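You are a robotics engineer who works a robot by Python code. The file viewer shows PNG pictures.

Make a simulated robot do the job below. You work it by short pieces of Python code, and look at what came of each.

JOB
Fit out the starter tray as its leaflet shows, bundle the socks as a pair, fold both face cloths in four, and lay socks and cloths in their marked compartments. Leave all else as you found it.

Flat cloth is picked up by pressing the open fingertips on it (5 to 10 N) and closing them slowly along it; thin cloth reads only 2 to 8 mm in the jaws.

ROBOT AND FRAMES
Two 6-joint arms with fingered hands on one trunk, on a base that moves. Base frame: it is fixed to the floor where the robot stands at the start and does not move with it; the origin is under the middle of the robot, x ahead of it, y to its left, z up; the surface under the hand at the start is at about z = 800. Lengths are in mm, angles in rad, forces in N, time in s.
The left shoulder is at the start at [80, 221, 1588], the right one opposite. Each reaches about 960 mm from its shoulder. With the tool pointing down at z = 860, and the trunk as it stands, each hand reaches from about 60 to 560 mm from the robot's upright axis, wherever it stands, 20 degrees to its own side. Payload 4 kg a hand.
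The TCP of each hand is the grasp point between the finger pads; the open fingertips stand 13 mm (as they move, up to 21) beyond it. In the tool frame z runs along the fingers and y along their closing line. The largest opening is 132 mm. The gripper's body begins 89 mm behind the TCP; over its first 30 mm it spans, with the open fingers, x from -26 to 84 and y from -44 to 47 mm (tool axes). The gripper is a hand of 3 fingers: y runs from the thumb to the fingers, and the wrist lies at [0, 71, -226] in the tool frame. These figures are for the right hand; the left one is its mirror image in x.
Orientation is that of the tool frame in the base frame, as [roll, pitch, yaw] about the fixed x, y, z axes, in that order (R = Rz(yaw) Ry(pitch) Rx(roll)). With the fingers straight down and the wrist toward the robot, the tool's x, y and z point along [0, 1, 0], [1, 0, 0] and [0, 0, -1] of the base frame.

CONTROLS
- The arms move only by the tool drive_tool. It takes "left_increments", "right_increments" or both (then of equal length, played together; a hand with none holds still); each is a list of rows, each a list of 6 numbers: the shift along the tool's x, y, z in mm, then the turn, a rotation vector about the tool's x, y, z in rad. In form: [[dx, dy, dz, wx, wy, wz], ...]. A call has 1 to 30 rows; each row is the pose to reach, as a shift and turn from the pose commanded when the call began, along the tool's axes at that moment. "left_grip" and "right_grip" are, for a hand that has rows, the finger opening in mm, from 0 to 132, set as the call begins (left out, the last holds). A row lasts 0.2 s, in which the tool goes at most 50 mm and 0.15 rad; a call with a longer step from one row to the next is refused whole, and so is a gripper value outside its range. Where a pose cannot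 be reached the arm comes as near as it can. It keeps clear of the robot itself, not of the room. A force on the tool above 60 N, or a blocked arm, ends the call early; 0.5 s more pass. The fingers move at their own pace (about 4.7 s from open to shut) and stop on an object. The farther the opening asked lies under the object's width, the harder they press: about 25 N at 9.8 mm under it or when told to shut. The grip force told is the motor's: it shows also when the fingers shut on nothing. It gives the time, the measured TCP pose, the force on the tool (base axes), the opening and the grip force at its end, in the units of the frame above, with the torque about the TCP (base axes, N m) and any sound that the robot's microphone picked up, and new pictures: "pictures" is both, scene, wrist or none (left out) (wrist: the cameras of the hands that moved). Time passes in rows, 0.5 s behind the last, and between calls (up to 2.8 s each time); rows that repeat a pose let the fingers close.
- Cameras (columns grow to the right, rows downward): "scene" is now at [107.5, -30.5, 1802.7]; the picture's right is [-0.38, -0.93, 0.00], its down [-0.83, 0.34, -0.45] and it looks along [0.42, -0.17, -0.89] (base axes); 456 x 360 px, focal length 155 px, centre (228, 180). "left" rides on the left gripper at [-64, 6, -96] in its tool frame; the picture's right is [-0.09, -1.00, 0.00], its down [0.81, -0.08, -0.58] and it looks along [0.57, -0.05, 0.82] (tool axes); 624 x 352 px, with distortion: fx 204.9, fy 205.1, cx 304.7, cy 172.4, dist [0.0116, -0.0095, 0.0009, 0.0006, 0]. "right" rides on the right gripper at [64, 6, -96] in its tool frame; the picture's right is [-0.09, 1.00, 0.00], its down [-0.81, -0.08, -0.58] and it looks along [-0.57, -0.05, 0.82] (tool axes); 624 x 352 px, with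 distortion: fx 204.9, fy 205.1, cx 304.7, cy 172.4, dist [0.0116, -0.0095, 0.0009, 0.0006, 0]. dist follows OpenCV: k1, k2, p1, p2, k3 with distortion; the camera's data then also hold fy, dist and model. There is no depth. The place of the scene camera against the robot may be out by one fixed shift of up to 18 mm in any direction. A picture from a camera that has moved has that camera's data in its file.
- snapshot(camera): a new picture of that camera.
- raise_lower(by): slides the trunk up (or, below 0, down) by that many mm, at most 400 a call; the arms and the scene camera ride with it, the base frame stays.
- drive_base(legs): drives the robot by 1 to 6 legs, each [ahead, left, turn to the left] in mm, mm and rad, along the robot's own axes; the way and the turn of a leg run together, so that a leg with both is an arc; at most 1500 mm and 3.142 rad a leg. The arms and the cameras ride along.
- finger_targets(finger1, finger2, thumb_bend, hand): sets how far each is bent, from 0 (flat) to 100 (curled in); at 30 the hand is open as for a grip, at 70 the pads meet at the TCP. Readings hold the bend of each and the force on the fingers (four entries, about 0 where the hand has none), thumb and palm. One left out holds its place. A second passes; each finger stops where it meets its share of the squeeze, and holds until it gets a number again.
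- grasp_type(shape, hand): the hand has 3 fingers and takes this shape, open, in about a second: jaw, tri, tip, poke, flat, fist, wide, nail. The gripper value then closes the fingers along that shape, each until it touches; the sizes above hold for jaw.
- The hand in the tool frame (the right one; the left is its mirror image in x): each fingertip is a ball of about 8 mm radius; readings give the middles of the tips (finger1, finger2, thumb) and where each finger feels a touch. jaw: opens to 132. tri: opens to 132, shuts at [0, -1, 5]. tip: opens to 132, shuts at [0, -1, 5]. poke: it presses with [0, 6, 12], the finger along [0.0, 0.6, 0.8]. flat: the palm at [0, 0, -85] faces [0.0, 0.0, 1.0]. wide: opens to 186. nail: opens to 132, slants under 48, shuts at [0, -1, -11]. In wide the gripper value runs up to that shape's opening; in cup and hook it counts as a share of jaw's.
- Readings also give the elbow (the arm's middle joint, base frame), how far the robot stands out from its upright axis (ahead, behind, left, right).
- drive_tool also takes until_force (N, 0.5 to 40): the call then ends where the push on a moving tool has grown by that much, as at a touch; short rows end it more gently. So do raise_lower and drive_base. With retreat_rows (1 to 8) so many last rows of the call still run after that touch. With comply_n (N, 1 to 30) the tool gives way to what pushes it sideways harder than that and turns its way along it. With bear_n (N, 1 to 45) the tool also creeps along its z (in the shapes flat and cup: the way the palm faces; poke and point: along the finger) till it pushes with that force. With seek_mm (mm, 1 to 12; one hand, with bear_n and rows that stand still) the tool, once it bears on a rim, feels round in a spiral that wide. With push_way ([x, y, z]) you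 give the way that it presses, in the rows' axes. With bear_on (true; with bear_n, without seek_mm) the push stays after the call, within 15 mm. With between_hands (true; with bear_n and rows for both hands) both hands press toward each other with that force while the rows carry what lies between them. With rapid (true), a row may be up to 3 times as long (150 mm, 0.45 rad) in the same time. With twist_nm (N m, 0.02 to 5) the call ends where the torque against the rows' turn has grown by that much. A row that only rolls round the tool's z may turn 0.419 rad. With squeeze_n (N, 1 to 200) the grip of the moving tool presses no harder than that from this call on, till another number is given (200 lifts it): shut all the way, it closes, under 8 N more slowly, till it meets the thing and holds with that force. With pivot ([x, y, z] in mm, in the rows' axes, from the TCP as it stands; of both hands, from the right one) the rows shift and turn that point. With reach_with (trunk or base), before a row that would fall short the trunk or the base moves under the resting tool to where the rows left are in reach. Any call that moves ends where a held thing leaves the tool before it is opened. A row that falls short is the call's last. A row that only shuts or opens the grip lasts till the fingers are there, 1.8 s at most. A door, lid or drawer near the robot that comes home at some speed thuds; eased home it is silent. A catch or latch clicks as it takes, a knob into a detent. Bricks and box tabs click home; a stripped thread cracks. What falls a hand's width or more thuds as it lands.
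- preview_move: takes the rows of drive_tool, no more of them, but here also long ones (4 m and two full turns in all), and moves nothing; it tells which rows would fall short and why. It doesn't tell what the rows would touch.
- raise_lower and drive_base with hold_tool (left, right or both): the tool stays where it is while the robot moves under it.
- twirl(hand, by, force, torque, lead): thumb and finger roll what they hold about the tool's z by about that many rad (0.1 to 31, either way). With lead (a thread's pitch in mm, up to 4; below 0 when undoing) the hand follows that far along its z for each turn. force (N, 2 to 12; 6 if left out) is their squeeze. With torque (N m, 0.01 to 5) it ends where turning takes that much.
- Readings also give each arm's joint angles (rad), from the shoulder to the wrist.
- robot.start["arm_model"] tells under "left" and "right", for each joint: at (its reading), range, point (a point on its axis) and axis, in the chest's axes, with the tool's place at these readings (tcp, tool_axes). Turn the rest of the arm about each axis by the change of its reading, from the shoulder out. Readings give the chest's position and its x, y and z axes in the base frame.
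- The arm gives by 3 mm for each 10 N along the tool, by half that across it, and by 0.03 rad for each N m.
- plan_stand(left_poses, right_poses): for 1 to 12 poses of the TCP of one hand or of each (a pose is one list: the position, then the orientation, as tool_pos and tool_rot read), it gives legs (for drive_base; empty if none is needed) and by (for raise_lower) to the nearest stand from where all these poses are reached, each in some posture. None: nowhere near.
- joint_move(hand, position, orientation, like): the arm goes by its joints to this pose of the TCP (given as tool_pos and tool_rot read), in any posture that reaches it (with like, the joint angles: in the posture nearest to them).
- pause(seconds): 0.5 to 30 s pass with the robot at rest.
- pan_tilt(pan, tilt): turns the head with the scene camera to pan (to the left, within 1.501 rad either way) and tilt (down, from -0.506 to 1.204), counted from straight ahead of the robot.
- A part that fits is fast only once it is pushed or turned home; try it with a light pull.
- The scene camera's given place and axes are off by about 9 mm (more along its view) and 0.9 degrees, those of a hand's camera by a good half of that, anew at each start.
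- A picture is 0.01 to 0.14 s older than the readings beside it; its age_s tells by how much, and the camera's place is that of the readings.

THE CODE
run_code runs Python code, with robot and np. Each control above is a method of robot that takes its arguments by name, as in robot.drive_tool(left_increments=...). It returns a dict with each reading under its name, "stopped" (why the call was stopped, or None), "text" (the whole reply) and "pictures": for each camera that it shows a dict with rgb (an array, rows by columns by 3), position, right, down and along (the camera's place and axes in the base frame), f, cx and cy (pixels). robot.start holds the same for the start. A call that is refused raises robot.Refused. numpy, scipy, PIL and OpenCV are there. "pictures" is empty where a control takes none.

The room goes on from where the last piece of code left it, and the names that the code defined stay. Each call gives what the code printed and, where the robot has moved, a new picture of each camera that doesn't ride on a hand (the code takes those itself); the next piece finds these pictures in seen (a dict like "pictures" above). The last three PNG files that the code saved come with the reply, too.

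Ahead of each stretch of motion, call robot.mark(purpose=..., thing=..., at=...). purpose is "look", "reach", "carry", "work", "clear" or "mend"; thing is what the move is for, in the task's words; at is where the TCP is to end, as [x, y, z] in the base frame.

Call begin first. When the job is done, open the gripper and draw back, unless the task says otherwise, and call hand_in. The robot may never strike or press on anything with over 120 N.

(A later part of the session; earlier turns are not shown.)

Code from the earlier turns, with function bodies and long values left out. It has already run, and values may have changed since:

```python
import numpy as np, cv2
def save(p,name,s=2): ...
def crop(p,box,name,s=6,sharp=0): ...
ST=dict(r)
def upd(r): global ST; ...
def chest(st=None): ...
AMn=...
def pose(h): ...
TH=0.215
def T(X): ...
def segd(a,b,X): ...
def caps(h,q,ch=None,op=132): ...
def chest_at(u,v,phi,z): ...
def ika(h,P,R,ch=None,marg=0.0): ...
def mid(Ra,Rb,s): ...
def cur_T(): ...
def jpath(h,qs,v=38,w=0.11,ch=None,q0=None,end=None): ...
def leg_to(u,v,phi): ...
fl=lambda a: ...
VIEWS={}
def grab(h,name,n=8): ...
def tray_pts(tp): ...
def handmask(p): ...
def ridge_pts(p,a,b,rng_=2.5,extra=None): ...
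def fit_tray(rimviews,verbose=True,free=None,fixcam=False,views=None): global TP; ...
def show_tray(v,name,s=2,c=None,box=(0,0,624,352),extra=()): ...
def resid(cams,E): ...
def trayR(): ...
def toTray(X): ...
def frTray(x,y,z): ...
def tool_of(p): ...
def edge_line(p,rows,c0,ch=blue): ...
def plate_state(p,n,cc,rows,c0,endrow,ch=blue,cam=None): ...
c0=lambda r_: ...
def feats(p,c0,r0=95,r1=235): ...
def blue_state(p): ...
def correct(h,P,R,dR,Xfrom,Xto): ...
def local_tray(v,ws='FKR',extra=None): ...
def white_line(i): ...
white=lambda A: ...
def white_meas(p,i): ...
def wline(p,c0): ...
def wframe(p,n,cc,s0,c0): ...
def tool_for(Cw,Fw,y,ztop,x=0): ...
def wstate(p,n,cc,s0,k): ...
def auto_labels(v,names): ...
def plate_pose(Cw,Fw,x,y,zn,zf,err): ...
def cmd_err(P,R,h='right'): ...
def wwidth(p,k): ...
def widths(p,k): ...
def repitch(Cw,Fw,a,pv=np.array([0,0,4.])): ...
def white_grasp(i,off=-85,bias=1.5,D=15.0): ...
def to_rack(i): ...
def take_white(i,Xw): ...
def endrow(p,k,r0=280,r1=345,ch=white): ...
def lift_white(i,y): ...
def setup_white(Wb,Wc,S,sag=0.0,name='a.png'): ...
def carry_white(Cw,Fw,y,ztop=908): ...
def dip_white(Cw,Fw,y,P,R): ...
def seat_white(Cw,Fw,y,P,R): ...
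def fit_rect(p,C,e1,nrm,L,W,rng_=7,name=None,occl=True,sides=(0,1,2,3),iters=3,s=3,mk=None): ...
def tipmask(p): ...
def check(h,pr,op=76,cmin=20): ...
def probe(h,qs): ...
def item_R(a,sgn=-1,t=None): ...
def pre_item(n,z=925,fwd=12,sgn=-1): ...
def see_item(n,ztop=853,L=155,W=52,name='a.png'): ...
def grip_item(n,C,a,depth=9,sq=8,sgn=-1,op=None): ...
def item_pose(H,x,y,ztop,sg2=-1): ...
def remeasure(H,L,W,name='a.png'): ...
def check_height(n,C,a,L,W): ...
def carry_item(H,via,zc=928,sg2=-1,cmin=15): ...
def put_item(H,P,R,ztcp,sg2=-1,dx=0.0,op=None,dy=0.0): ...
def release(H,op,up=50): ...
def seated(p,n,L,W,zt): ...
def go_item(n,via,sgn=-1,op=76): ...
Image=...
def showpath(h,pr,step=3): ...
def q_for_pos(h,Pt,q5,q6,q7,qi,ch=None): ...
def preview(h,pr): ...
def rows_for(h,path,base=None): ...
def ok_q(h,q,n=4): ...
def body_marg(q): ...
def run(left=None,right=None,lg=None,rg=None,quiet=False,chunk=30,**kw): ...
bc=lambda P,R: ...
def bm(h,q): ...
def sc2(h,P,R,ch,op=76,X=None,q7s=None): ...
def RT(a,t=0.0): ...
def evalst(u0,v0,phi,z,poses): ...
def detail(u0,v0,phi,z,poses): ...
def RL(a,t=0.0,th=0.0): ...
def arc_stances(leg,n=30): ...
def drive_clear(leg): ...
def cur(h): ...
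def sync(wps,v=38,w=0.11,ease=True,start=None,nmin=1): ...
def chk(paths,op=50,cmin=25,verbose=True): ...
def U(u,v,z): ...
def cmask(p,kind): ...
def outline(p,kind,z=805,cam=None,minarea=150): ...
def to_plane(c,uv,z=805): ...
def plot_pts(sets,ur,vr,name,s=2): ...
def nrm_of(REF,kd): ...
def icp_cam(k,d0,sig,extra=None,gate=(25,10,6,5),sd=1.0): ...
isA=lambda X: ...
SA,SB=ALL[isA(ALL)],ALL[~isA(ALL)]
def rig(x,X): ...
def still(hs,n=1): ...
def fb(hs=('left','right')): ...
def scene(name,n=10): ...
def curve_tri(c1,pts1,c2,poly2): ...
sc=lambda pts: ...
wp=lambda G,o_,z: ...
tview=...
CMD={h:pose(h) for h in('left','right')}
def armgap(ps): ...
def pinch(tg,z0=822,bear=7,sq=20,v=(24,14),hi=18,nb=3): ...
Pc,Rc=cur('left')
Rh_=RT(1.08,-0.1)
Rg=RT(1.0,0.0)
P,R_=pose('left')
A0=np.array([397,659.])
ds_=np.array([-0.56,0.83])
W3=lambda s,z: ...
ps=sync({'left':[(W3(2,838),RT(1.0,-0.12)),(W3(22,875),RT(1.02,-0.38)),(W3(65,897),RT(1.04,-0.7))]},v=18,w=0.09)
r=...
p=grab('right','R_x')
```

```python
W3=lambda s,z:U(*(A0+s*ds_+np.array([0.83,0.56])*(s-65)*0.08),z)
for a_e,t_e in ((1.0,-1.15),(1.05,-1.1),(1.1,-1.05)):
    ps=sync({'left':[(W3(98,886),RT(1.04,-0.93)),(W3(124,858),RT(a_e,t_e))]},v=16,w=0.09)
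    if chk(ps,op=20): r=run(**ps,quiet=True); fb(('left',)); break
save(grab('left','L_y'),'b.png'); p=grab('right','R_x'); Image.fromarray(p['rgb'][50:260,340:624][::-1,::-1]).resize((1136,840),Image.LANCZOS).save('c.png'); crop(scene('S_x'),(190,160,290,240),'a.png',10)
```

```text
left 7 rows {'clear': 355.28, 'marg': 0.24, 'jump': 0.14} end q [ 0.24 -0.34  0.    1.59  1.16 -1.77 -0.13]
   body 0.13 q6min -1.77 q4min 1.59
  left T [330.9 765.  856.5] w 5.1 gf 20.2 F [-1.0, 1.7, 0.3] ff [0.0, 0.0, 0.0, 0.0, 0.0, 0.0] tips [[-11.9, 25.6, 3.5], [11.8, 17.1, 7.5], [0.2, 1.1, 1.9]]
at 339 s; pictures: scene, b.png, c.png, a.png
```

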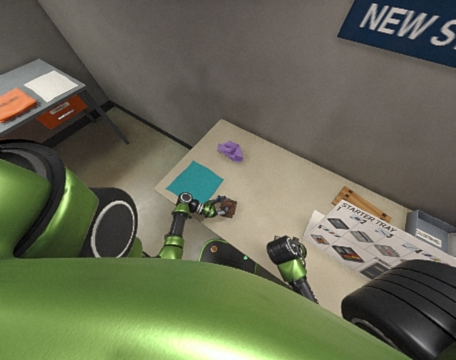

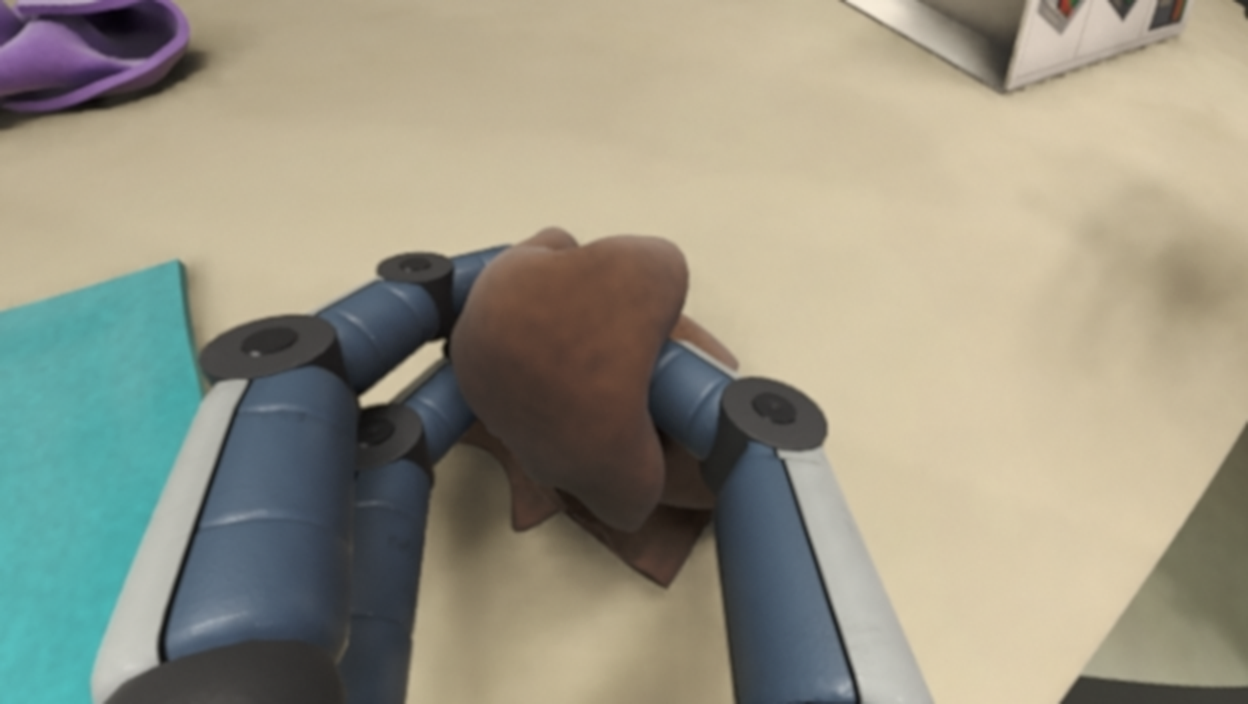

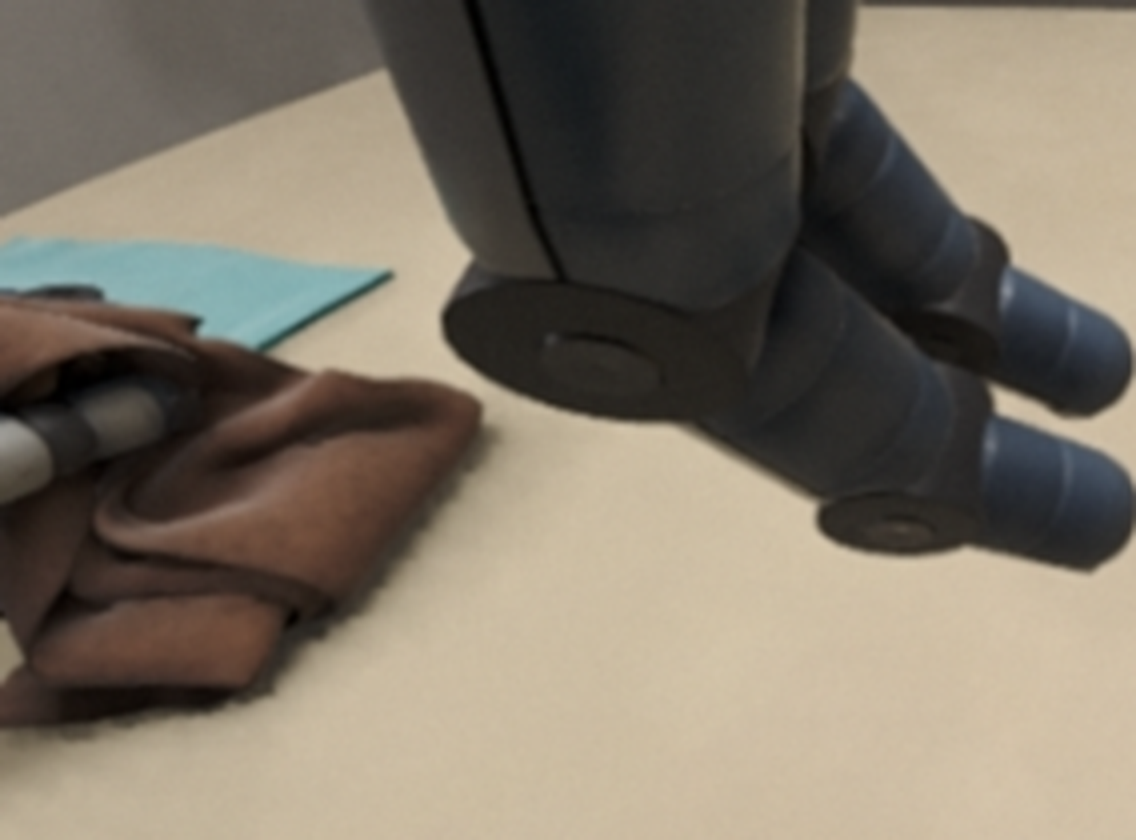

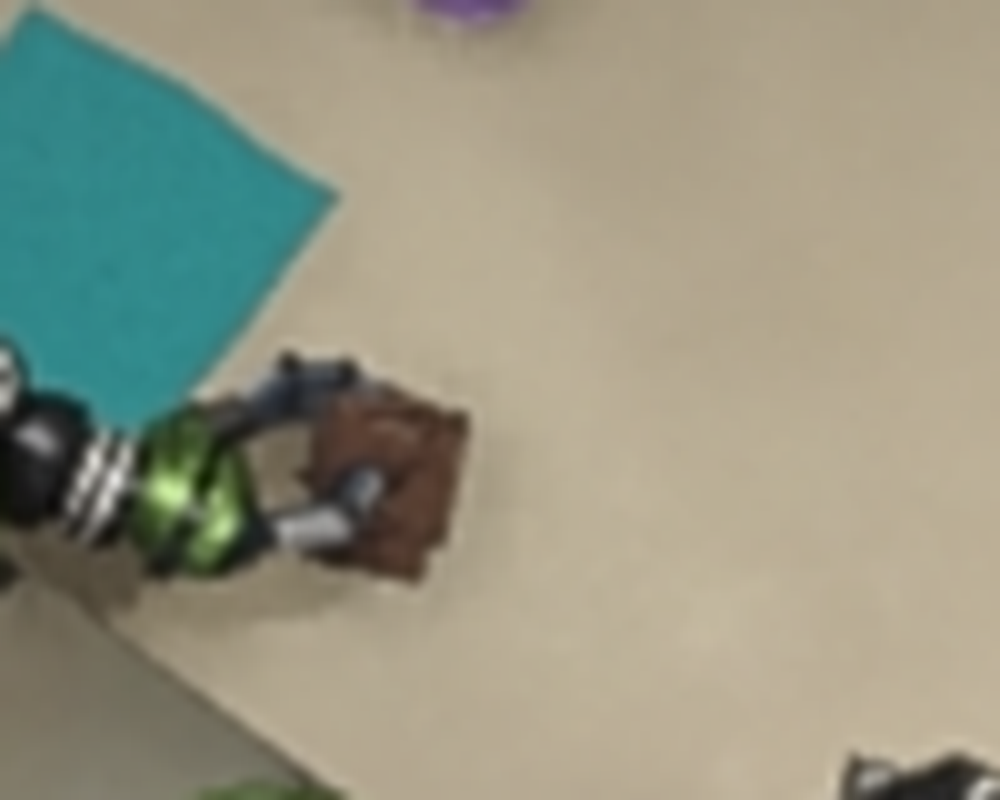

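```python
CMD['left']=pose('left'); Pc,Rc=CMD['left']; Pe=W3(138,853)
r=run(left=[((Pc+Pe)/2,Rc),(Pe,Rc)],quiet=True)
robot.mark(purpose='clear',thing='socks',at=fl(Pe+[0,0,60]))
r=run(left=[(Pe,Rc)]*12,lg=92,quiet=True); fb(('left',))
save(grab('left','L_y'),'b.png'); p=grab('right','R_x'); Image.fromarray(p['rgb'][50:260,340:624][::-1,::-1]).resize((1136,840),Image.LANCZOS).save('c.png'); crop(scene('S_x'),(190,160,290,240),'a.png',10)
```

```text
left T [324.5 776.7 852.2] w 93.6 gf 0.0 F [-0.9, 0.9, -0.3] ff [0.0, 0.0, 0.0, 0.1, 0.0, 0.0] tips [[-12.4, 54.2, 6.1], [12.0, 54.5, 4.8], [-0.4, -55.5, 4.3]]
at 344 s; pictures: scene, b.png, c.png, a.png
```

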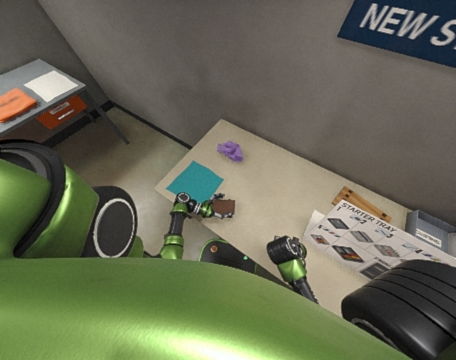

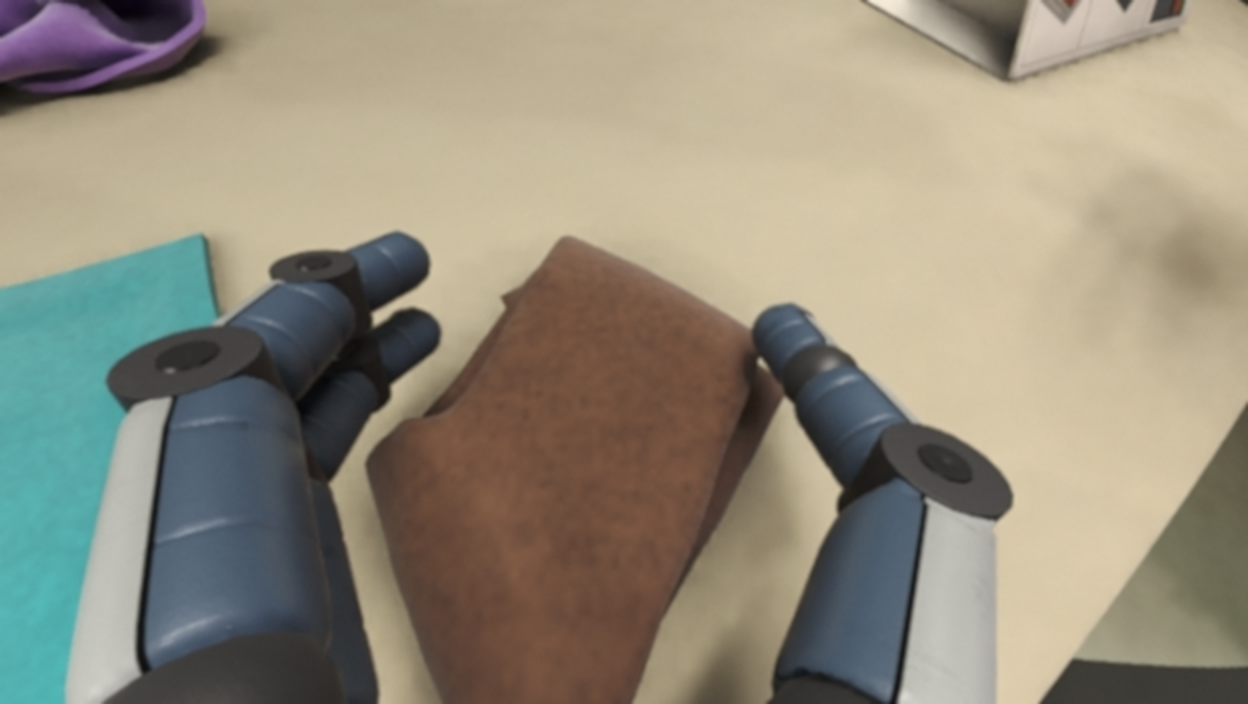

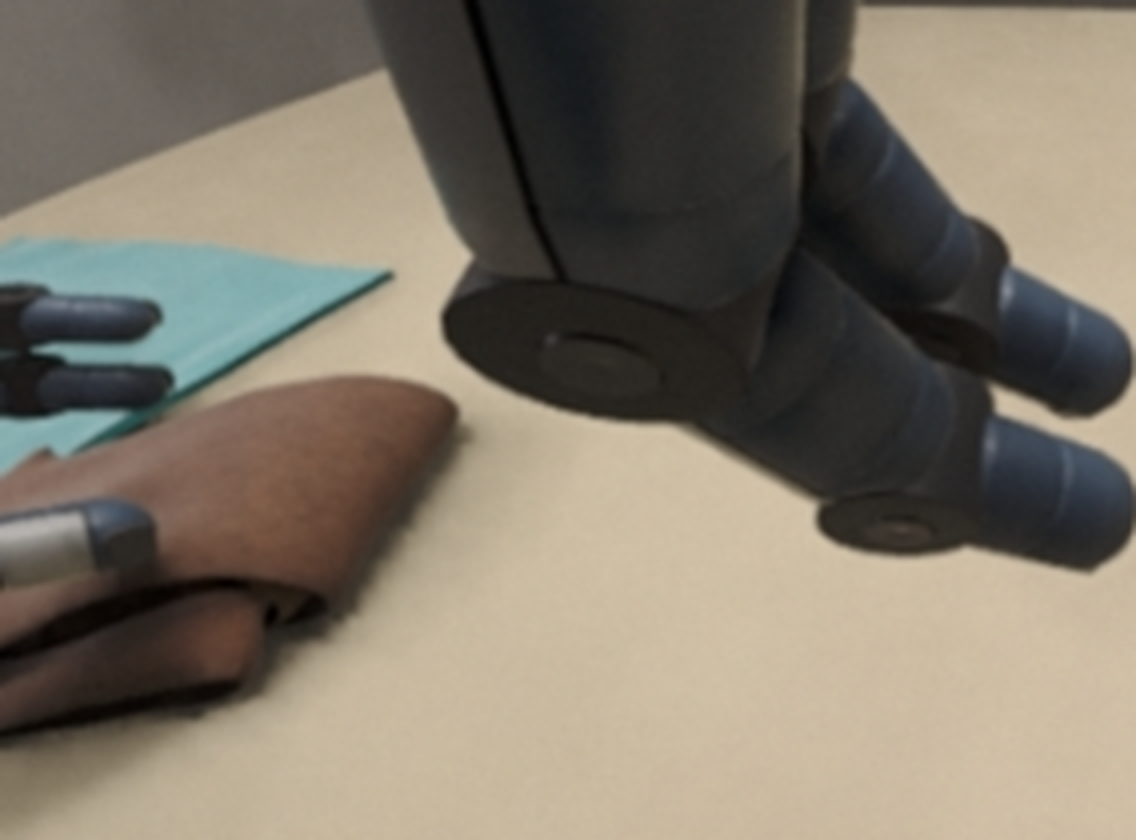

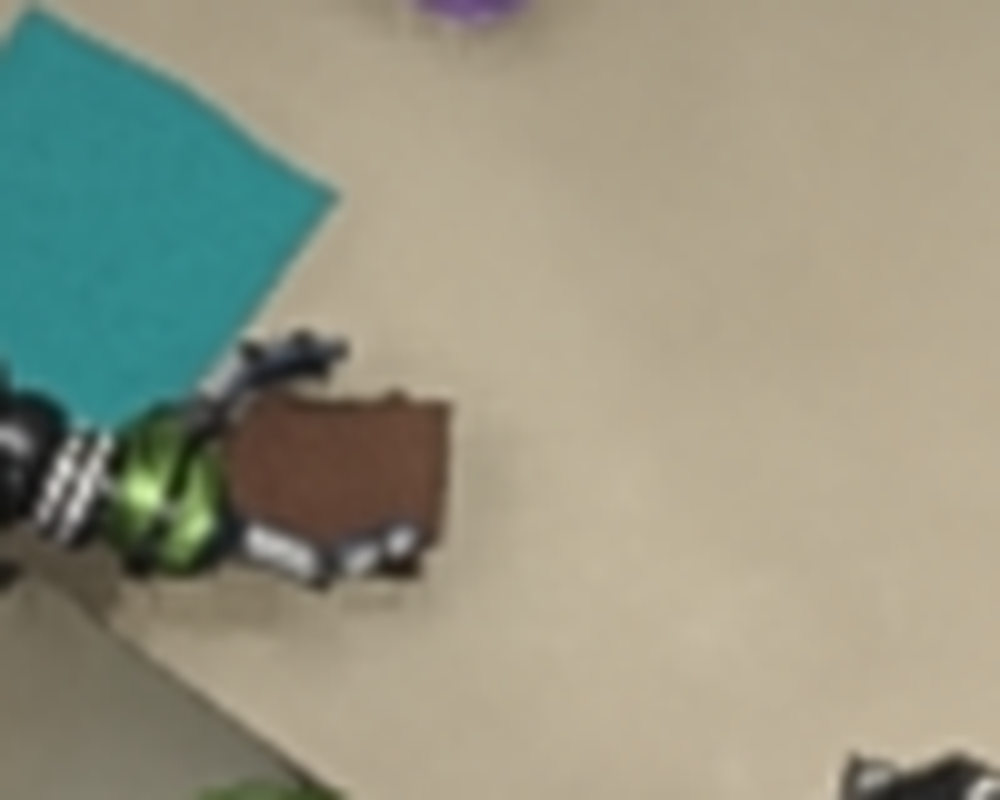

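```python
CMD['left']=pose('left'); Pc,Rc=CMD['left']; Re=RT(1.75,-0.25)
ps=sync({'left':[(Pc+[0,0,35],Rc),(U(345,830,925),mid(Rc,Re,0.6)),(U(370,880,935),Re)]},v=34,w=0.125)
if chk(ps,op=92): r=run(**ps,lg=50,quiet=True); fb(('left',))
save(grab('left','L_y'),'b.png'); scene('S_bundle'); grab('right','R_bundle'); tview(['S_bundle','L_y'],(190,500),(660,1180),'a.png',s=1.7,z=812,pts=SB)
p=VIEWS['R_bundle']; Image.fromarray(p['rgb'][50:260,340:624][::-1,::-1]).resize((1136,840),Image.LANCZOS).save('c.png')
```

```text
left 12 rows {'clear': 393.05, 'marg': 0.17, 'jump': 0.17} end q [ 0.07 -0.14  0.    2.03  0.75 -1.77  1.45]
   body 0.01 q6min -1.84 q4min 1.64
  left T [370.7 880.8 935.2] w 51.1 gf 0.0 F [0.0, 0.1, -0.9] ff [0.1, 0.0, 0.0, 0.0, 0.0, 0.1] tips [[-11.8, 33.1, 4.9], [12.2, 32.6, 4.6], [0.2, -34.2, 4.7]]
at 347 s; pictures: scene, b.png, a.png, c.png
```

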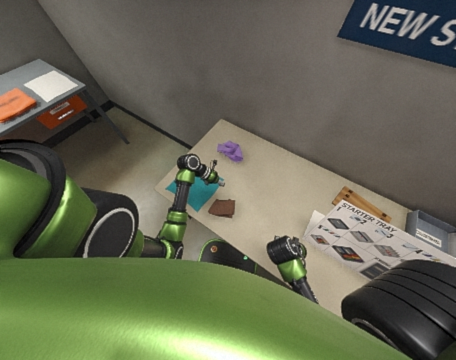

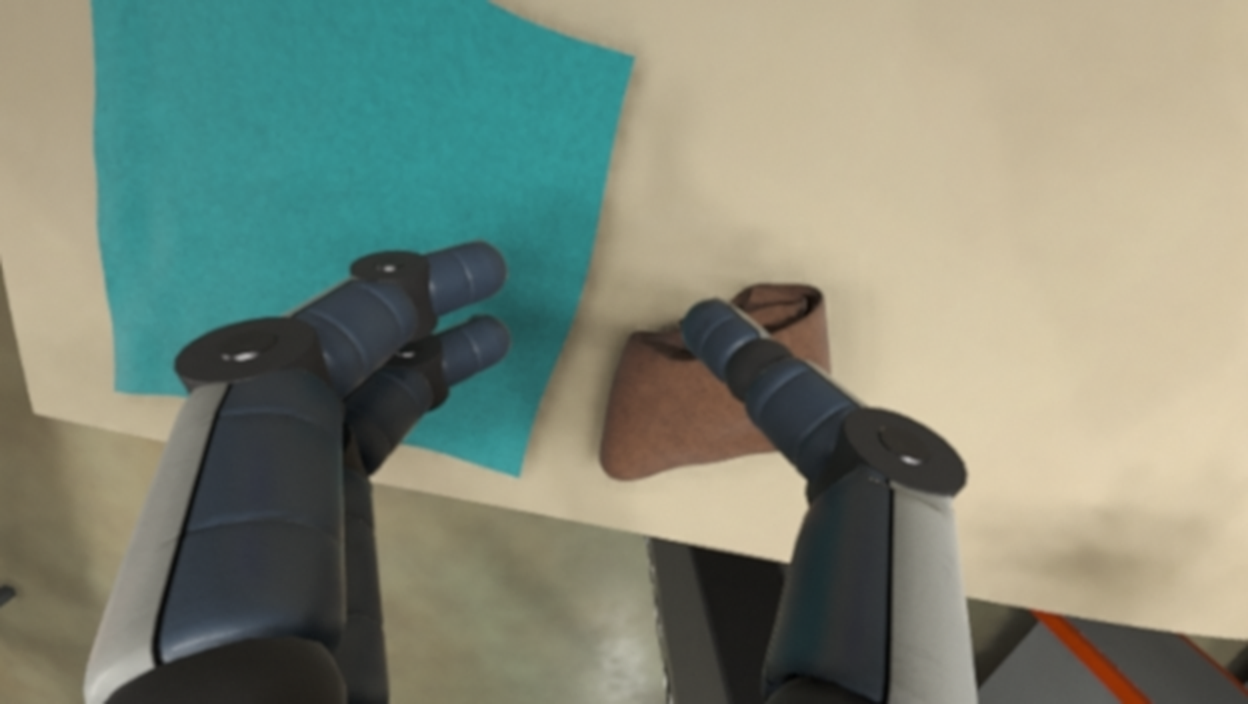

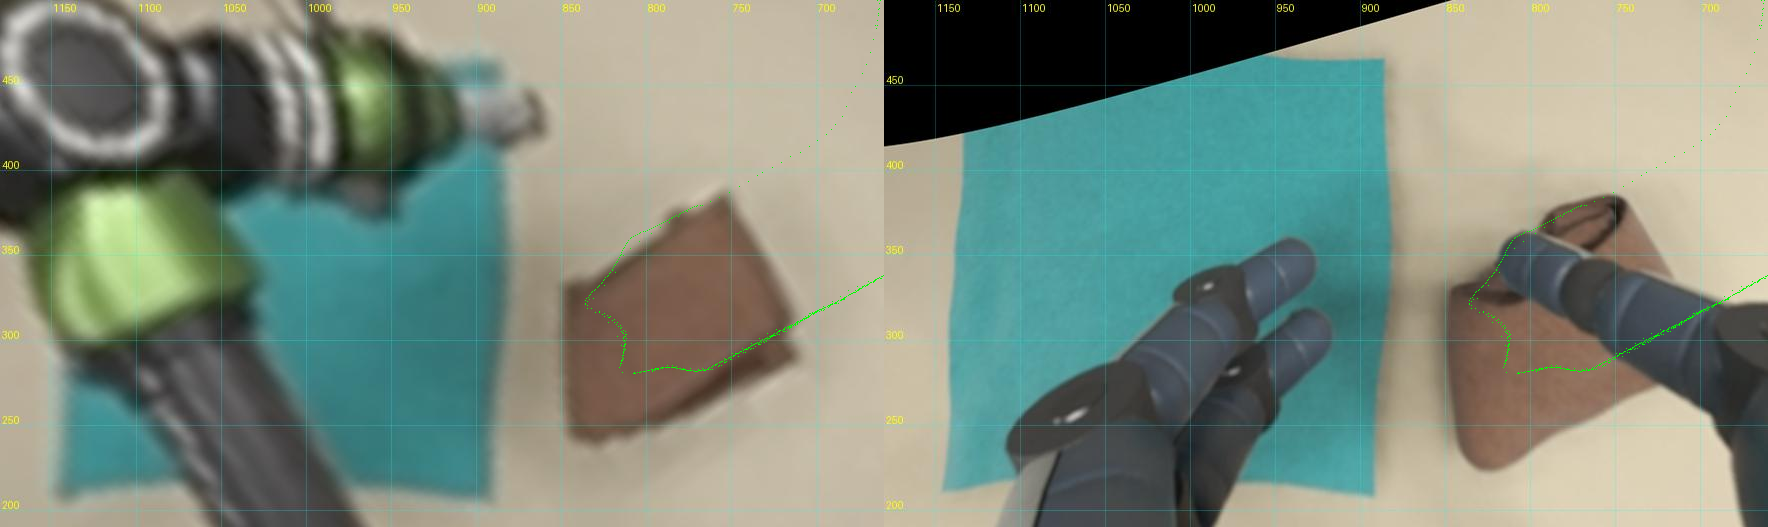

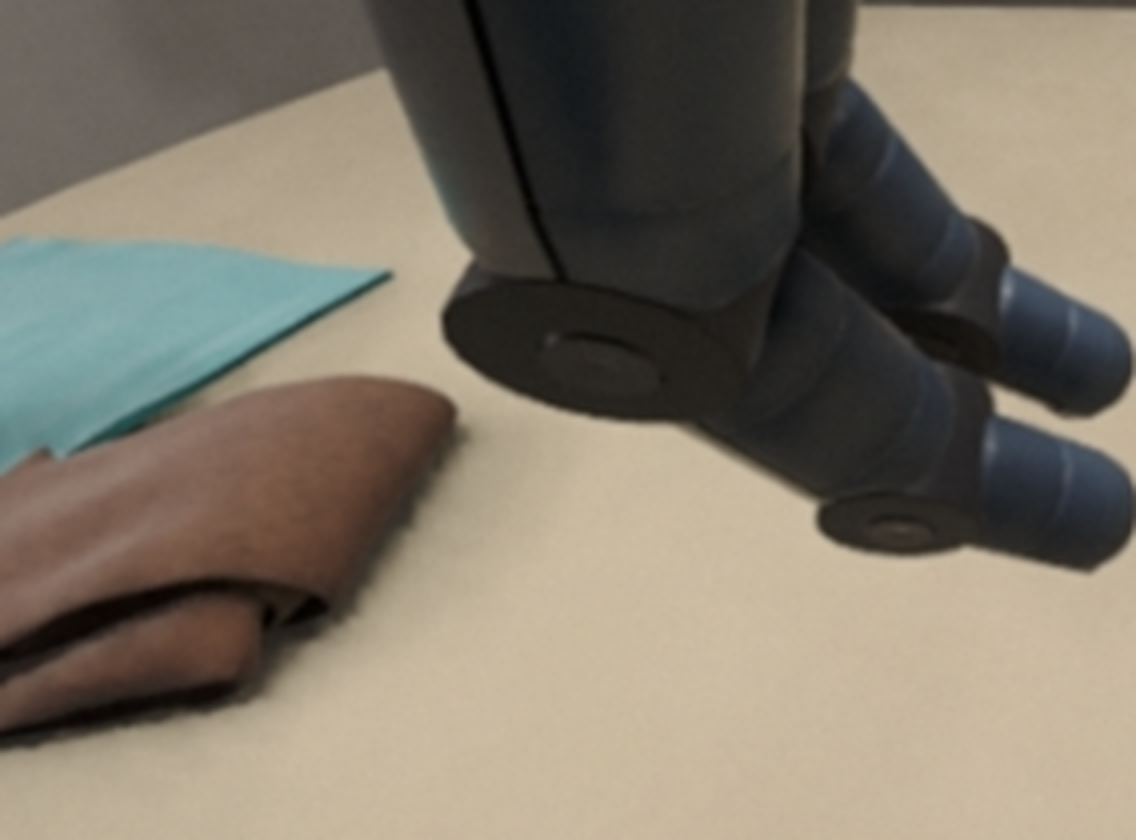

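```python
hp=np.pi/2
def F1poses(dl=0,dr=0,te=0.9):
    L=[('left',(447,1125,816),RT(hp+dl,0)),('left',(440,1115,865),RT(hp+dl,-0.15)),('left',(345,1115,925),RT(hp+dl,-0.5)),('left',(255,1120,836),RT(hp+dl,-te))]
    R_=[('right',(443,908,816),RT(-hp+dr,0)),('right',(436,918,865),RT(-hp+dr,0.15)),('right',(345,918,925),RT(-hp+dr,0.5)),('right',(252,915,836),RT(-hp+dr,te))]
    return L+R_
def F2poses(a0=0,te=0.9):
    return [('right',(275,1118,816),RT(a0,0)),('right',(275,1110,870),RT(a0,0.2)),('right',(275,1030,915),RT(a0,0.6)),('right',(275,965,850),RT(a0,te))]
r1=[];r2=[]
for u0 in (-220,-160,-100,-40,20):
  for v0 in range(700,1120,60):
    for phi in (-0.2,0,0.2,0.4,0.6,0.8):
      for z in (1460,):
        s1=evalst(u0,v0,phi,z,F1poses())[0]; s2=max(evalst(u0,v0,phi,z,F2poses(a0))[0] for a0 in(0,-0.2))
        r1.append((round(float(s1),1),round(float(s2),1),u0,v0,phi,z))
print('F1');print(*sorted(r1,key=lambda a:-a[0])[:12],sep='\n'); print('F2');print(*sorted(r1,key=lambda a:-a[1])[:10],sep='\n'); print('both');print(*sorted(r1,key=lambda a:-min(a[:2]))[:8],sep='\n')
```

```text
F1
(2.4, -0.2, -100, 1000, 0, 1460)
(2.4, 2.2, -40, 880, 0.4, 1460)
(2.1, -0.4, -160, 1000, 0, 1460)
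(2.0, -1.3, -160, 1060, 0, 1460)
(1.8, -1.2, -100, 1060, 0, 1460)
(1.6, -0.6, -40, 880, 0.6, 1460)
(1.5, -1.1, -100, 1060, -0.2, 1460)
(1.5, 1.2, -40, 940, 0.2, 1460)
(1.5, -1.0, -40, 1060, -0.2, 1460)
(1.4, 0.3, -100, 940, 0.4, 1460)
(1.4, -0.5, -100, 1000, 0.2, 1460)
(1.3, -9.0, -100, 820, -0.2, 1460)
F2
(-0.5, 3.0, 20, 760, 0.8, 1460)
(-0.9, 3.0, 20, 820, 0.6, 1460)
(-9.0, 2.9, -40, 760, 0.8, 1460)
(-3.4, 2.9, 20, 880, 0.4, 1460)
(1.3, 2.8, -40, 820, 0.6, 1460)
(-1.9, 2.7, 20, 820, 0.4, 1460)
(-2.7, 2.7, 20, 880, 0.2, 1460)
(0.6, 2.5, 20, 760, 0.6, 1460)
(-0.8, 2.4, -40, 820, 0.4, 1460)
(-2.8, 2.4, 20, 880, 0, 1460)
both
(2.4, 2.2, -40, 880, 0.4, 1460)
(1.3, 1.7, -100, 880, 0.4, 1460)
(1.3, 2.8, -40, 820, 0.6, 1460)
(1.5, 1.2, -40, 940, 0.2, 1460)
(0.9, 1.9, -100, 820, 0.4, 1460)
(0.8, 1.1, -160, 880, 0.2, 1460)
(1.0, 0.6, -160, 940, 0, 1460)
(0.6, 1.4, -40, 760, 0.4, 1460)
at 347 s; pictures: none, as the robot has not moved
```

```python
def simchk(stance,paths,op=50):
    ch=chest_at(*stance); Q={}
    for h,pr in paths.items():
        o=[sc2(h,P,R_,ch) for P,R_ in pr]; Q[h]=[x[1] for x in o]; print(h,np.round([x[0] for x in o],1))
    if len(Q)==2 and all(q is not None for h in Q for q in Q[h]):
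        print('gap',np.round([min(segd(a,b,np.linspace(c,d,8))-r1-r2 for a,b,r1 in caps('left',ql,ch,op)[1:] for c,d,r2 in caps('right',qr,ch,op)[1:]) for ql,qr in zip(Q['left'],Q['right'])]))
    return Q
def toW(ps,h): return [(U(*x[1]),x[2]) for x in ps if x[0]==h]
F1=F1poses(); wl,wr=toW(F1,'left'),toW(F1,'right')
ps=sync({'left':wl[1:],'right':wr[1:]},v=26,w=0.09,start={'left':wl[0],'right':wr[0]})
for st in ((-40,880,0.4,1459),(-55,885,0.4,1459),(-30,870,0.42,1459)): print(st); Q=simchk(st,ps,20)
print(Q['left'][0].round(2),Q['left'][-1].round(2),Q['right'][0].round(2),Q['right'][-1].round(2))
```

```text
(-40, 880, 0.4, 1459)
left [2.8 3.2 3.4 3.4 3.4 3.6 4.  4.5 5.1 4.6 3.8 3.1 2.4]
right [ 4.3  4.6  4.9  5.2  4.5  3.7  3.3  3.1  2.6 -0.2  0.7  2.7  2.5]
gap [93. 83. 77. 75. 76. 77. 79. 80. 81. 82. 84. 86. 87.]
(-55, 885, 0.4, 1459)
left [2.6 3.1 3.5 3.5 3.6 3.8 4.1 4.7 5.2 5.1 4.3 3.7 3.5]
right [ 4.2  4.5  4.8  5.1  4.7  3.9  3.4  3.3  2.7  1.1 -0.1  2.4  3.1]
gap [93. 83. 77. 75. 76. 77. 79. 80. 81. 82. 84. 86. 87.]
(-30, 870, 0.42, 1459)
left [2.8 3.2 3.2 3.2 3.3 3.5 3.8 4.3 4.8 4.5 3.6 2.1 0.8]
right [ 4.4  4.7  4.9  5.2  4.3  3.6  3.2  3.1  1.7 -1.1  1.2  2.7  2.1]
gap [93. 83. 77. 75. 76. 77. 79. 80. 81. 82. 84. 86. 87.]
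[-0.24  0.31  0.    1.19  0.69 -1.61  1.37] [ 0.18 -0.55  0.    1.8   1.13 -1.29  0.26] [-0.01 -0.13  0.    1.73  0.64 -1.3   1.91] [-1.55 -0.54  0.    1.79 -1.17 -1.05 -2.57]
at 347 s; pictures: none, as the robot has not moved
```

```python
def qscore(h,q):
    rg=AMn[h]['rg']; mg=np.minimum(q-rg[:,0],rg[:,1]-q)
    return min(mg[5]/0.12,(q[3]-0.21)/0.35,mg[3]/0.1,mg[0]/0.15,mg[6]/0.12,mg[4]/0.15,bm(h,q)/0.08,abs(q[5])/0.25)
def feas(ch,h,pr,q0=None):
    q=q0 if q0 is not None else sc2(h,*pr[0],ch)[1]
    if q is None: return -9,None
    s=qscore(h,q); qs=[q]
    for P,R_ in pr[(1 if q0 is None else 0):]:
        so=ika(h,P,R_,ch,-0.2)
        if not so: return -9,None
        qn=min(so,key=lambda a:np.abs(a-q).max())
        if np.abs(qn-q).max()>0.55: return -5,None
        q=qn; qs.append(q); s=min(s,qscore(h,q))
    return s,qs
def mk(ps,h,v=30,w=0.12):
    wl=toW(ps,h); return [wl[0]]+sync({h:wl[1:]},v=v,w=w,start={h:wl[0]},ease=False)[h]
PL={(dl,te):mk(F1poses(dl,0,te),'left') for dl in(0,) for te in(0.7,0.9)}; PR={(dr,te):mk(F1poses(0,dr,te),'right') for dr in(0,0.25) for te in(0.7,0.9)}; P2={a0:mk(F2poses(a0),'right') for a0 in(0,-0.2)}
res=[]
for u0 in (-200,-150,-100,-50,0):
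  for v0 in range(820,1100,40):
    for phi in (-0.1,0,0.1,0.2,0.3,0.4):
        ch=chest_at(u0,v0,phi,1459)
        sl=feas(ch,'left',PL[(0,0.9)])[0]
        if sl<0.5: continue
        sr={k:round(float(feas(ch,'right',p_)[0]),1) for k,p_ in PR.items()}; s2=max(feas(ch,'right',p_)[0] for p_ in P2.values())
        res.append((round(float(sl),1),sr,round(float(s2),1),u0,v0,phi))
print(*sorted(res,key=lambda a:-min(a[0],a[1][(0,0.9)]))[:8],sep='\n'); print(); print(*sorted(res,key=lambda a:-min(a[0],max(a[1].values()),a[2]))[:8],sep='\n')
```

```text
(1.9, {(0, 0.7): 1.9, (0, 0.9): 1.9, (0.25, 0.7): 1.6, (0.25, 0.9): 1.6}, -0.6, -150, 1020, -0.1)
(1.9, {(0, 0.7): 2.3, (0, 0.9): 2.0, (0.25, 0.7): 2.0, (0.25, 0.9): 2.0}, -0.7, -150, 1020, 0)
(1.8, {(0, 0.7): 2.6, (0, 0.9): 2.1, (0.25, 0.7): 2.4, (0.25, 0.9): 1.7}, -0.9, -150, 1020, 0.1)
(2.3, {(0, 0.7): 1.8, (0, 0.9): 1.5, (0.25, 0.7): 1.4, (0.25, 0.9): 1.4}, 0.0, -150, 980, -0.1)
(1.5, {(0, 0.7): 2.0, (0, 0.9): 1.4, (0.25, 0.7): 1.9, (0.25, 0.9): -0.5}, -0.8, -100, 1020, 0.1)
(2.3, {(0, 0.7): 2.3, (0, 0.9): 1.3, (0.25, 0.7): 1.9, (0.25, 0.9): 1.9}, -0.1, -150, 980, 0)
(1.3, {(0, 0.7): 2.5, (0, 0.9): 2.1, (0.25, 0.7): -1.8, (0.25, 0.9): -2.7}, -1.0, -150, 1020, 0.2)
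(1.3, {(0, 0.7): 2.3, (0, 0.9): 2.3, (0.25, 0.7): 2.1, (0.25, 0.9): 0.4}, -1.4, -150, 1060, 0)

(1.9, {(0, 0.7): 1.7, (0, 0.9): -5.0, (0.25, 0.7): 1.9, (0.25, 0.9): 0.5}, 1.4, -100, 900, 0.3)
(1.4, {(0, 0.7): 0.9, (0, 0.9): -5.0, (0.25, 0.7): 1.7, (0.25, 0.9): -5.0}, 1.4, -100, 900, 0.4)
(1.2, {(0, 0.7): 0.0, (0, 0.9): -5.0, (0.25, 0.7): 1.6, (0.25, 0.9): -5.0}, 1.9, -100, 860, 0.4)
(1.2, {(0, 0.7): -5.0, (0, 0.9): -5.0, (0.25, 0.7): 1.3, (0.25, 0.9): -5.0}, 1.9, -50, 900, 0.3)
(1.3, {(0, 0.7): 1.8, (0, 0.9): -5.0, (0.25, 0.7): 2.4, (0.25, 0.9): 1.6}, 1.1, -150, 900, 0.2)
(1.8, {(0, 0.7): -5.0, (0, 0.9): -5.0, (0.25, 0.7): 1.5, (0.25, 0.9): -5.0}, 1.1, -50, 940, 0.2)
(1.0, {(0, 0.7): 1.2, (0, 0.9): -5.0, (0.25, 0.7): 1.7, (0.25, 0.9): -5.0}, 2.0, -100, 860, 0.3)
(0.9, {(0, 0.7): -0.3, (0, 0.9): -5.0, (0.25, 0.7): 1.7, (0.25, 0.9): -5.0}, 1.9, -100, 820, 0.4)
at 347 s; pictures: none, as the robot has not moved
```

```python
leg=leg_to(-105,898,0.28); print(leg,drive_clear(leg))
robot.mark(purpose='reach',thing='teal face cloth',at=fl(U(445,908,816)))
r=upd(robot.drive_base(legs=[leg])); CMD={'left':None,'right':None}; print(r['stopped'],ST['robot x, y, heading'],T(cur_T()[0]),ST['robot x, y, heading'][2]-TH); fb()
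scene('S_teal0'); grab('left','L_teal0'); grab('right','R_teal0'); tview(['S_teal0','L_teal0','R_teal0'],(170,800),(700,1230),'a.png',s=1.15,z=808); save(VIEWS['R_teal0'],'b.png')
```

```text
[-13.663766864623845, 339.86440924624975, -0.06300000000000006] ({'left': 496, 'right': 145}, 'max u', 12)
None [-297.1, 852.3, 0.504] [-108.424  896.063    0.   ] 0.28900000000000003
  left T [ 269.4 1178.5  935.6] w 51.1 gf 0.0 F [0.1, 0.1, -0.3] ff [0.1, 0.0, 0.1, 0.0, 0.1, 0.0] tips [[-11.8, 33.1, 4.9], [12.2, 32.6, 4.6], [0.2, -34.2, 4.7]]
  right T [179.3 740.9 921.5] w 44.1 gf 0.0 F [0.9, -0.3, 0.0] ff [0.0, 0.0, 0.0, 0.0, 0.0, 0.0] tips [[12.1, 28.9, 4.5], [-11.4, 29.9, 5.8], [0.1, -31.6, 3.6]]
at 349 s; pictures: scene, a.png, b.png
```

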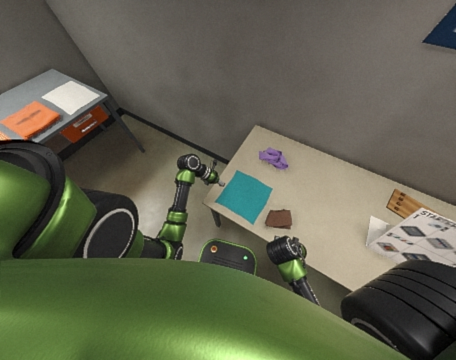

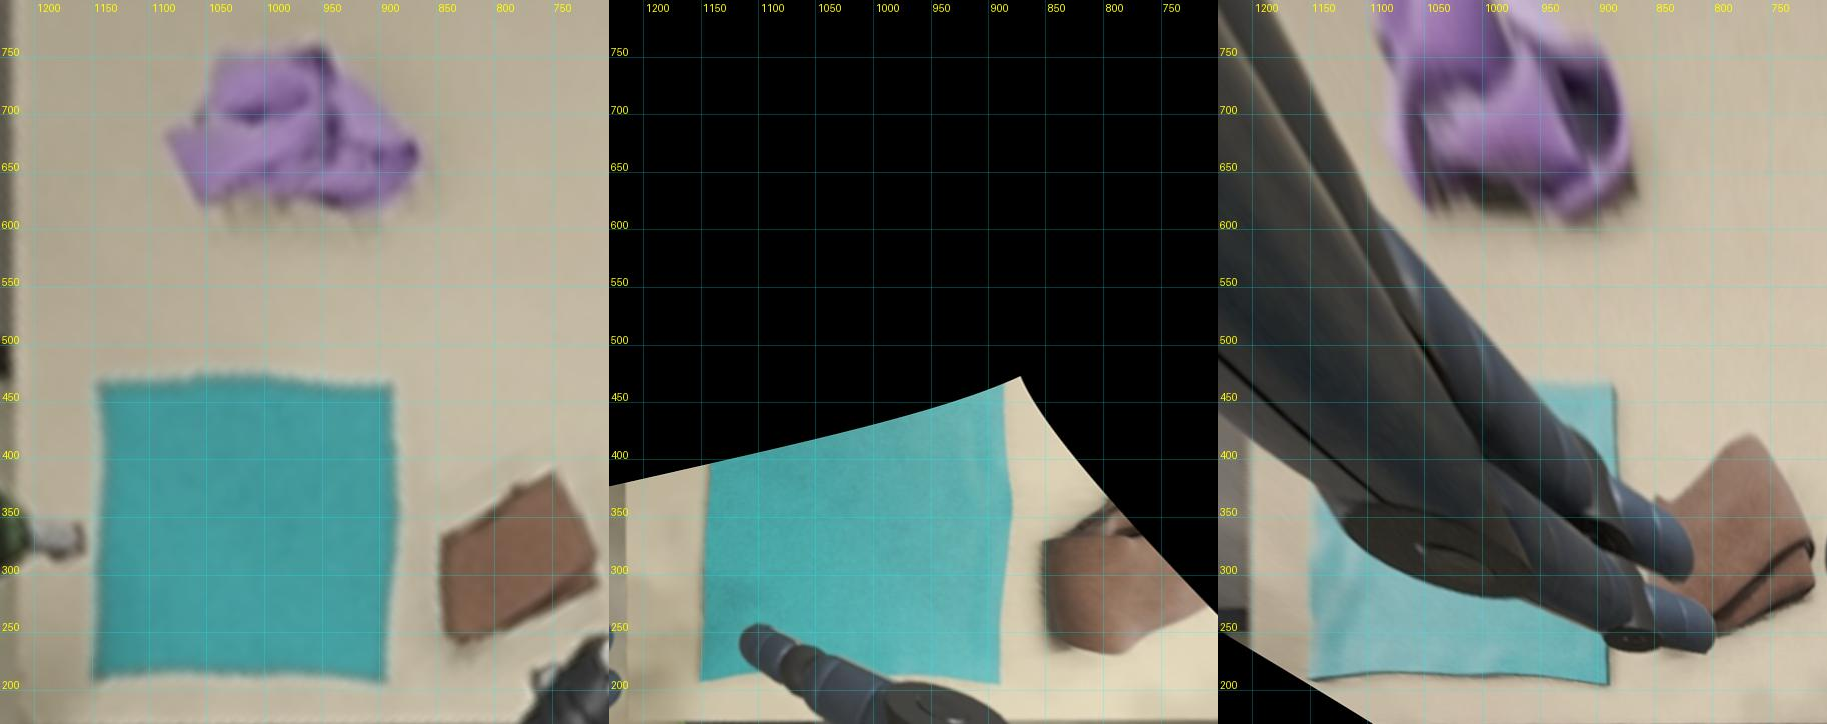

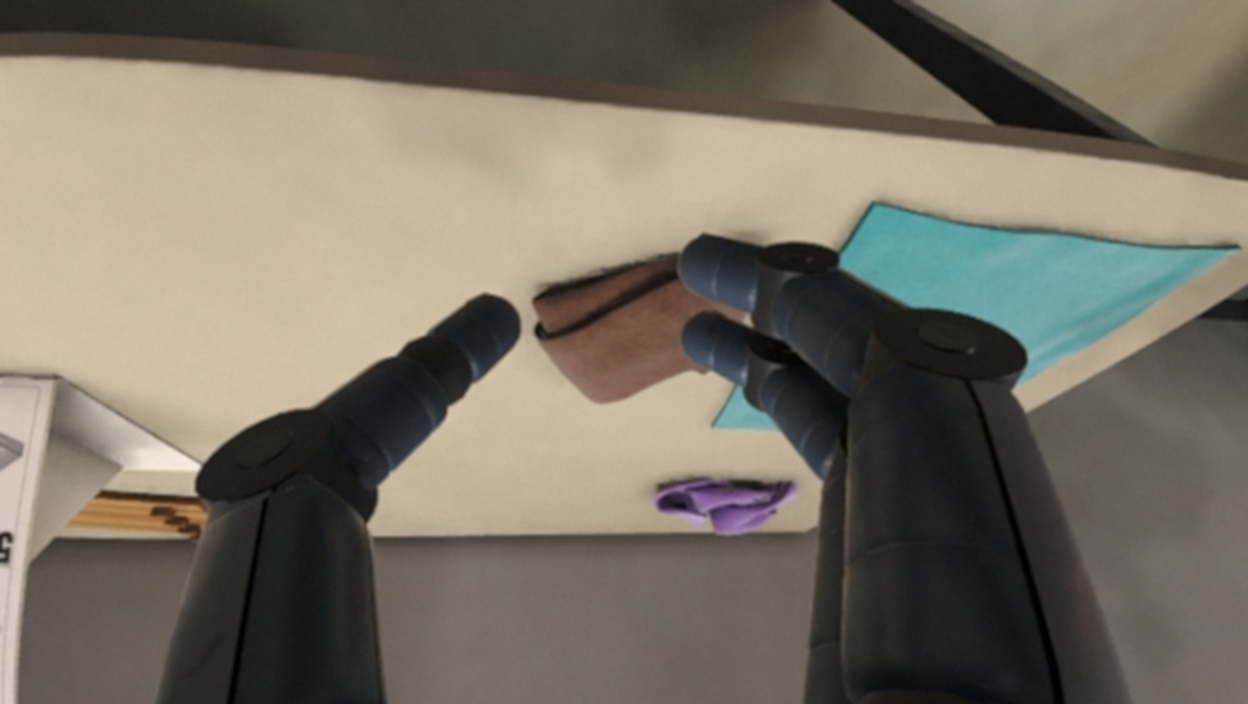

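```python
aR=-hp+0.15; RlT=RT(hp,-0.06); RrT=RT(aR,0.06)
qr0=np.array(ST['right_joint angles']); qre=sc2('right',U(445,913,862),RrT,chest())[1]; print(qr0.round(2),qre.round(2))
qa=q_for_pos('right',U(290,815,925),-0.25,-1.88,0.15,qr0); qb=q_for_pos('right',U(390,880,900),0.35,-1.7,1.0,qr0); print(qa.round(2),qb.round(2))
prr=jpath('right',[qa,qb,qre],v=42,w=0.14); showpath('right',prr,3)
Lc=cur('left'); pl=sync({'left':[(U(380,1140,905),mid(Lc[1],RlT,0.7)),(U(447,1119,862),RlT)]},v=20)['left']
ps={'left':pl,'right':prr}; g=armgap(ps); print(g); ok=chk(ps)
if ok and g.min()>30:
    r=run(**ps,lg=48,rg=48,quiet=True); fb()
    grab('left','L_t1'); grab('right','R_t1'); tview(['L_t1','R_t1'],(190,520),(850,1190),'a.png',s=2.4,z=808)
```

```text
[-0.65 -0.77  0.    2.38 -0.72 -1.86 -0.87] [-0.03  0.14  0.    1.52  0.68 -1.49  1.72]
[-0.36 -0.47  0.    2.25 -0.25 -1.88  0.15] [-0.15 -0.14  0.    1.95  0.35 -1.7   1.  ]
0 [181. 747. 923.] tipz 909.0 zaxis [ 0.29  0.15 -0.95]
3 [216. 777. 925.] tipz 902.0 zaxis [ 0.41  0.24 -0.88]
6 [252. 798. 926.] tipz 894.0 zaxis [ 0.52  0.26 -0.81]
9 [289. 814. 925.] tipz 886.0 zaxis [ 0.6   0.21 -0.77]
12 [325. 836. 919.] tipz 877.0 zaxis [ 0.61  0.16 -0.77]
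15 [362. 863. 909.] tipz 870.0 zaxis [ 0.57  0.13 -0.81]
18 [397. 883. 898.] tipz 867.0 zaxis [ 0.48  0.08 -0.87]
21 [423. 897. 881.] tipz 859.0 zaxis [ 0.31  0.03 -0.95]
24 [443. 911. 864.] tipz 850.0 zaxis [ 0.09  0.02 -1.  ]
25 [445. 913. 862.] tipz 849.0 zaxis [ 0.06  0.02 -1.  ]
[270. 265. 260. 255. 249. 244. 238. 233. 228. 223. 216. 205. 196. 190. 178. 161. 146. 134. 126. 121. 119. 121. 110. 100.  92.  90.]
left 12 rows {'clear': 714.07, 'marg': 0.24, 'jump': 0.12} end q [-0.17  0.43  0.    1.11  0.7  -1.58  1.43]
   body 0.69 q6min -1.77 q4min 1.11
right 26 rows {'clear': 432.84, 'marg': 0.13, 'jump': 0.11} end q [-0.03  0.14  0.    1.52  0.68 -1.49  1.72]
   body 0.1 q6min -1.88 q4min 1.52
  left T [ 446.9 1120.9  862.6] w 48.8 gf 0.1 F [-0.6, 0.6, -0.5] ff [0.0, 0.1, 0.0, 0.0, 0.1, 0.1] tips [[-11.8, 32.6, 5.1], [11.7, 31.5, 4.8], [0.2, -33.4, 3.6]]
  right T [444.5 915.2 862.9] w 48.0 gf 0.1 F [0.1, 0.2, -0.1] ff [0.1, 0.0, 0.1, 0.0, 0.0, 0.1] tips [[12.1, 32.6, 4.9], [-11.8, 31.6, 4.7], [0.8, -32.6, 3.7]]
at 355 s; pictures: scene, a.png
```

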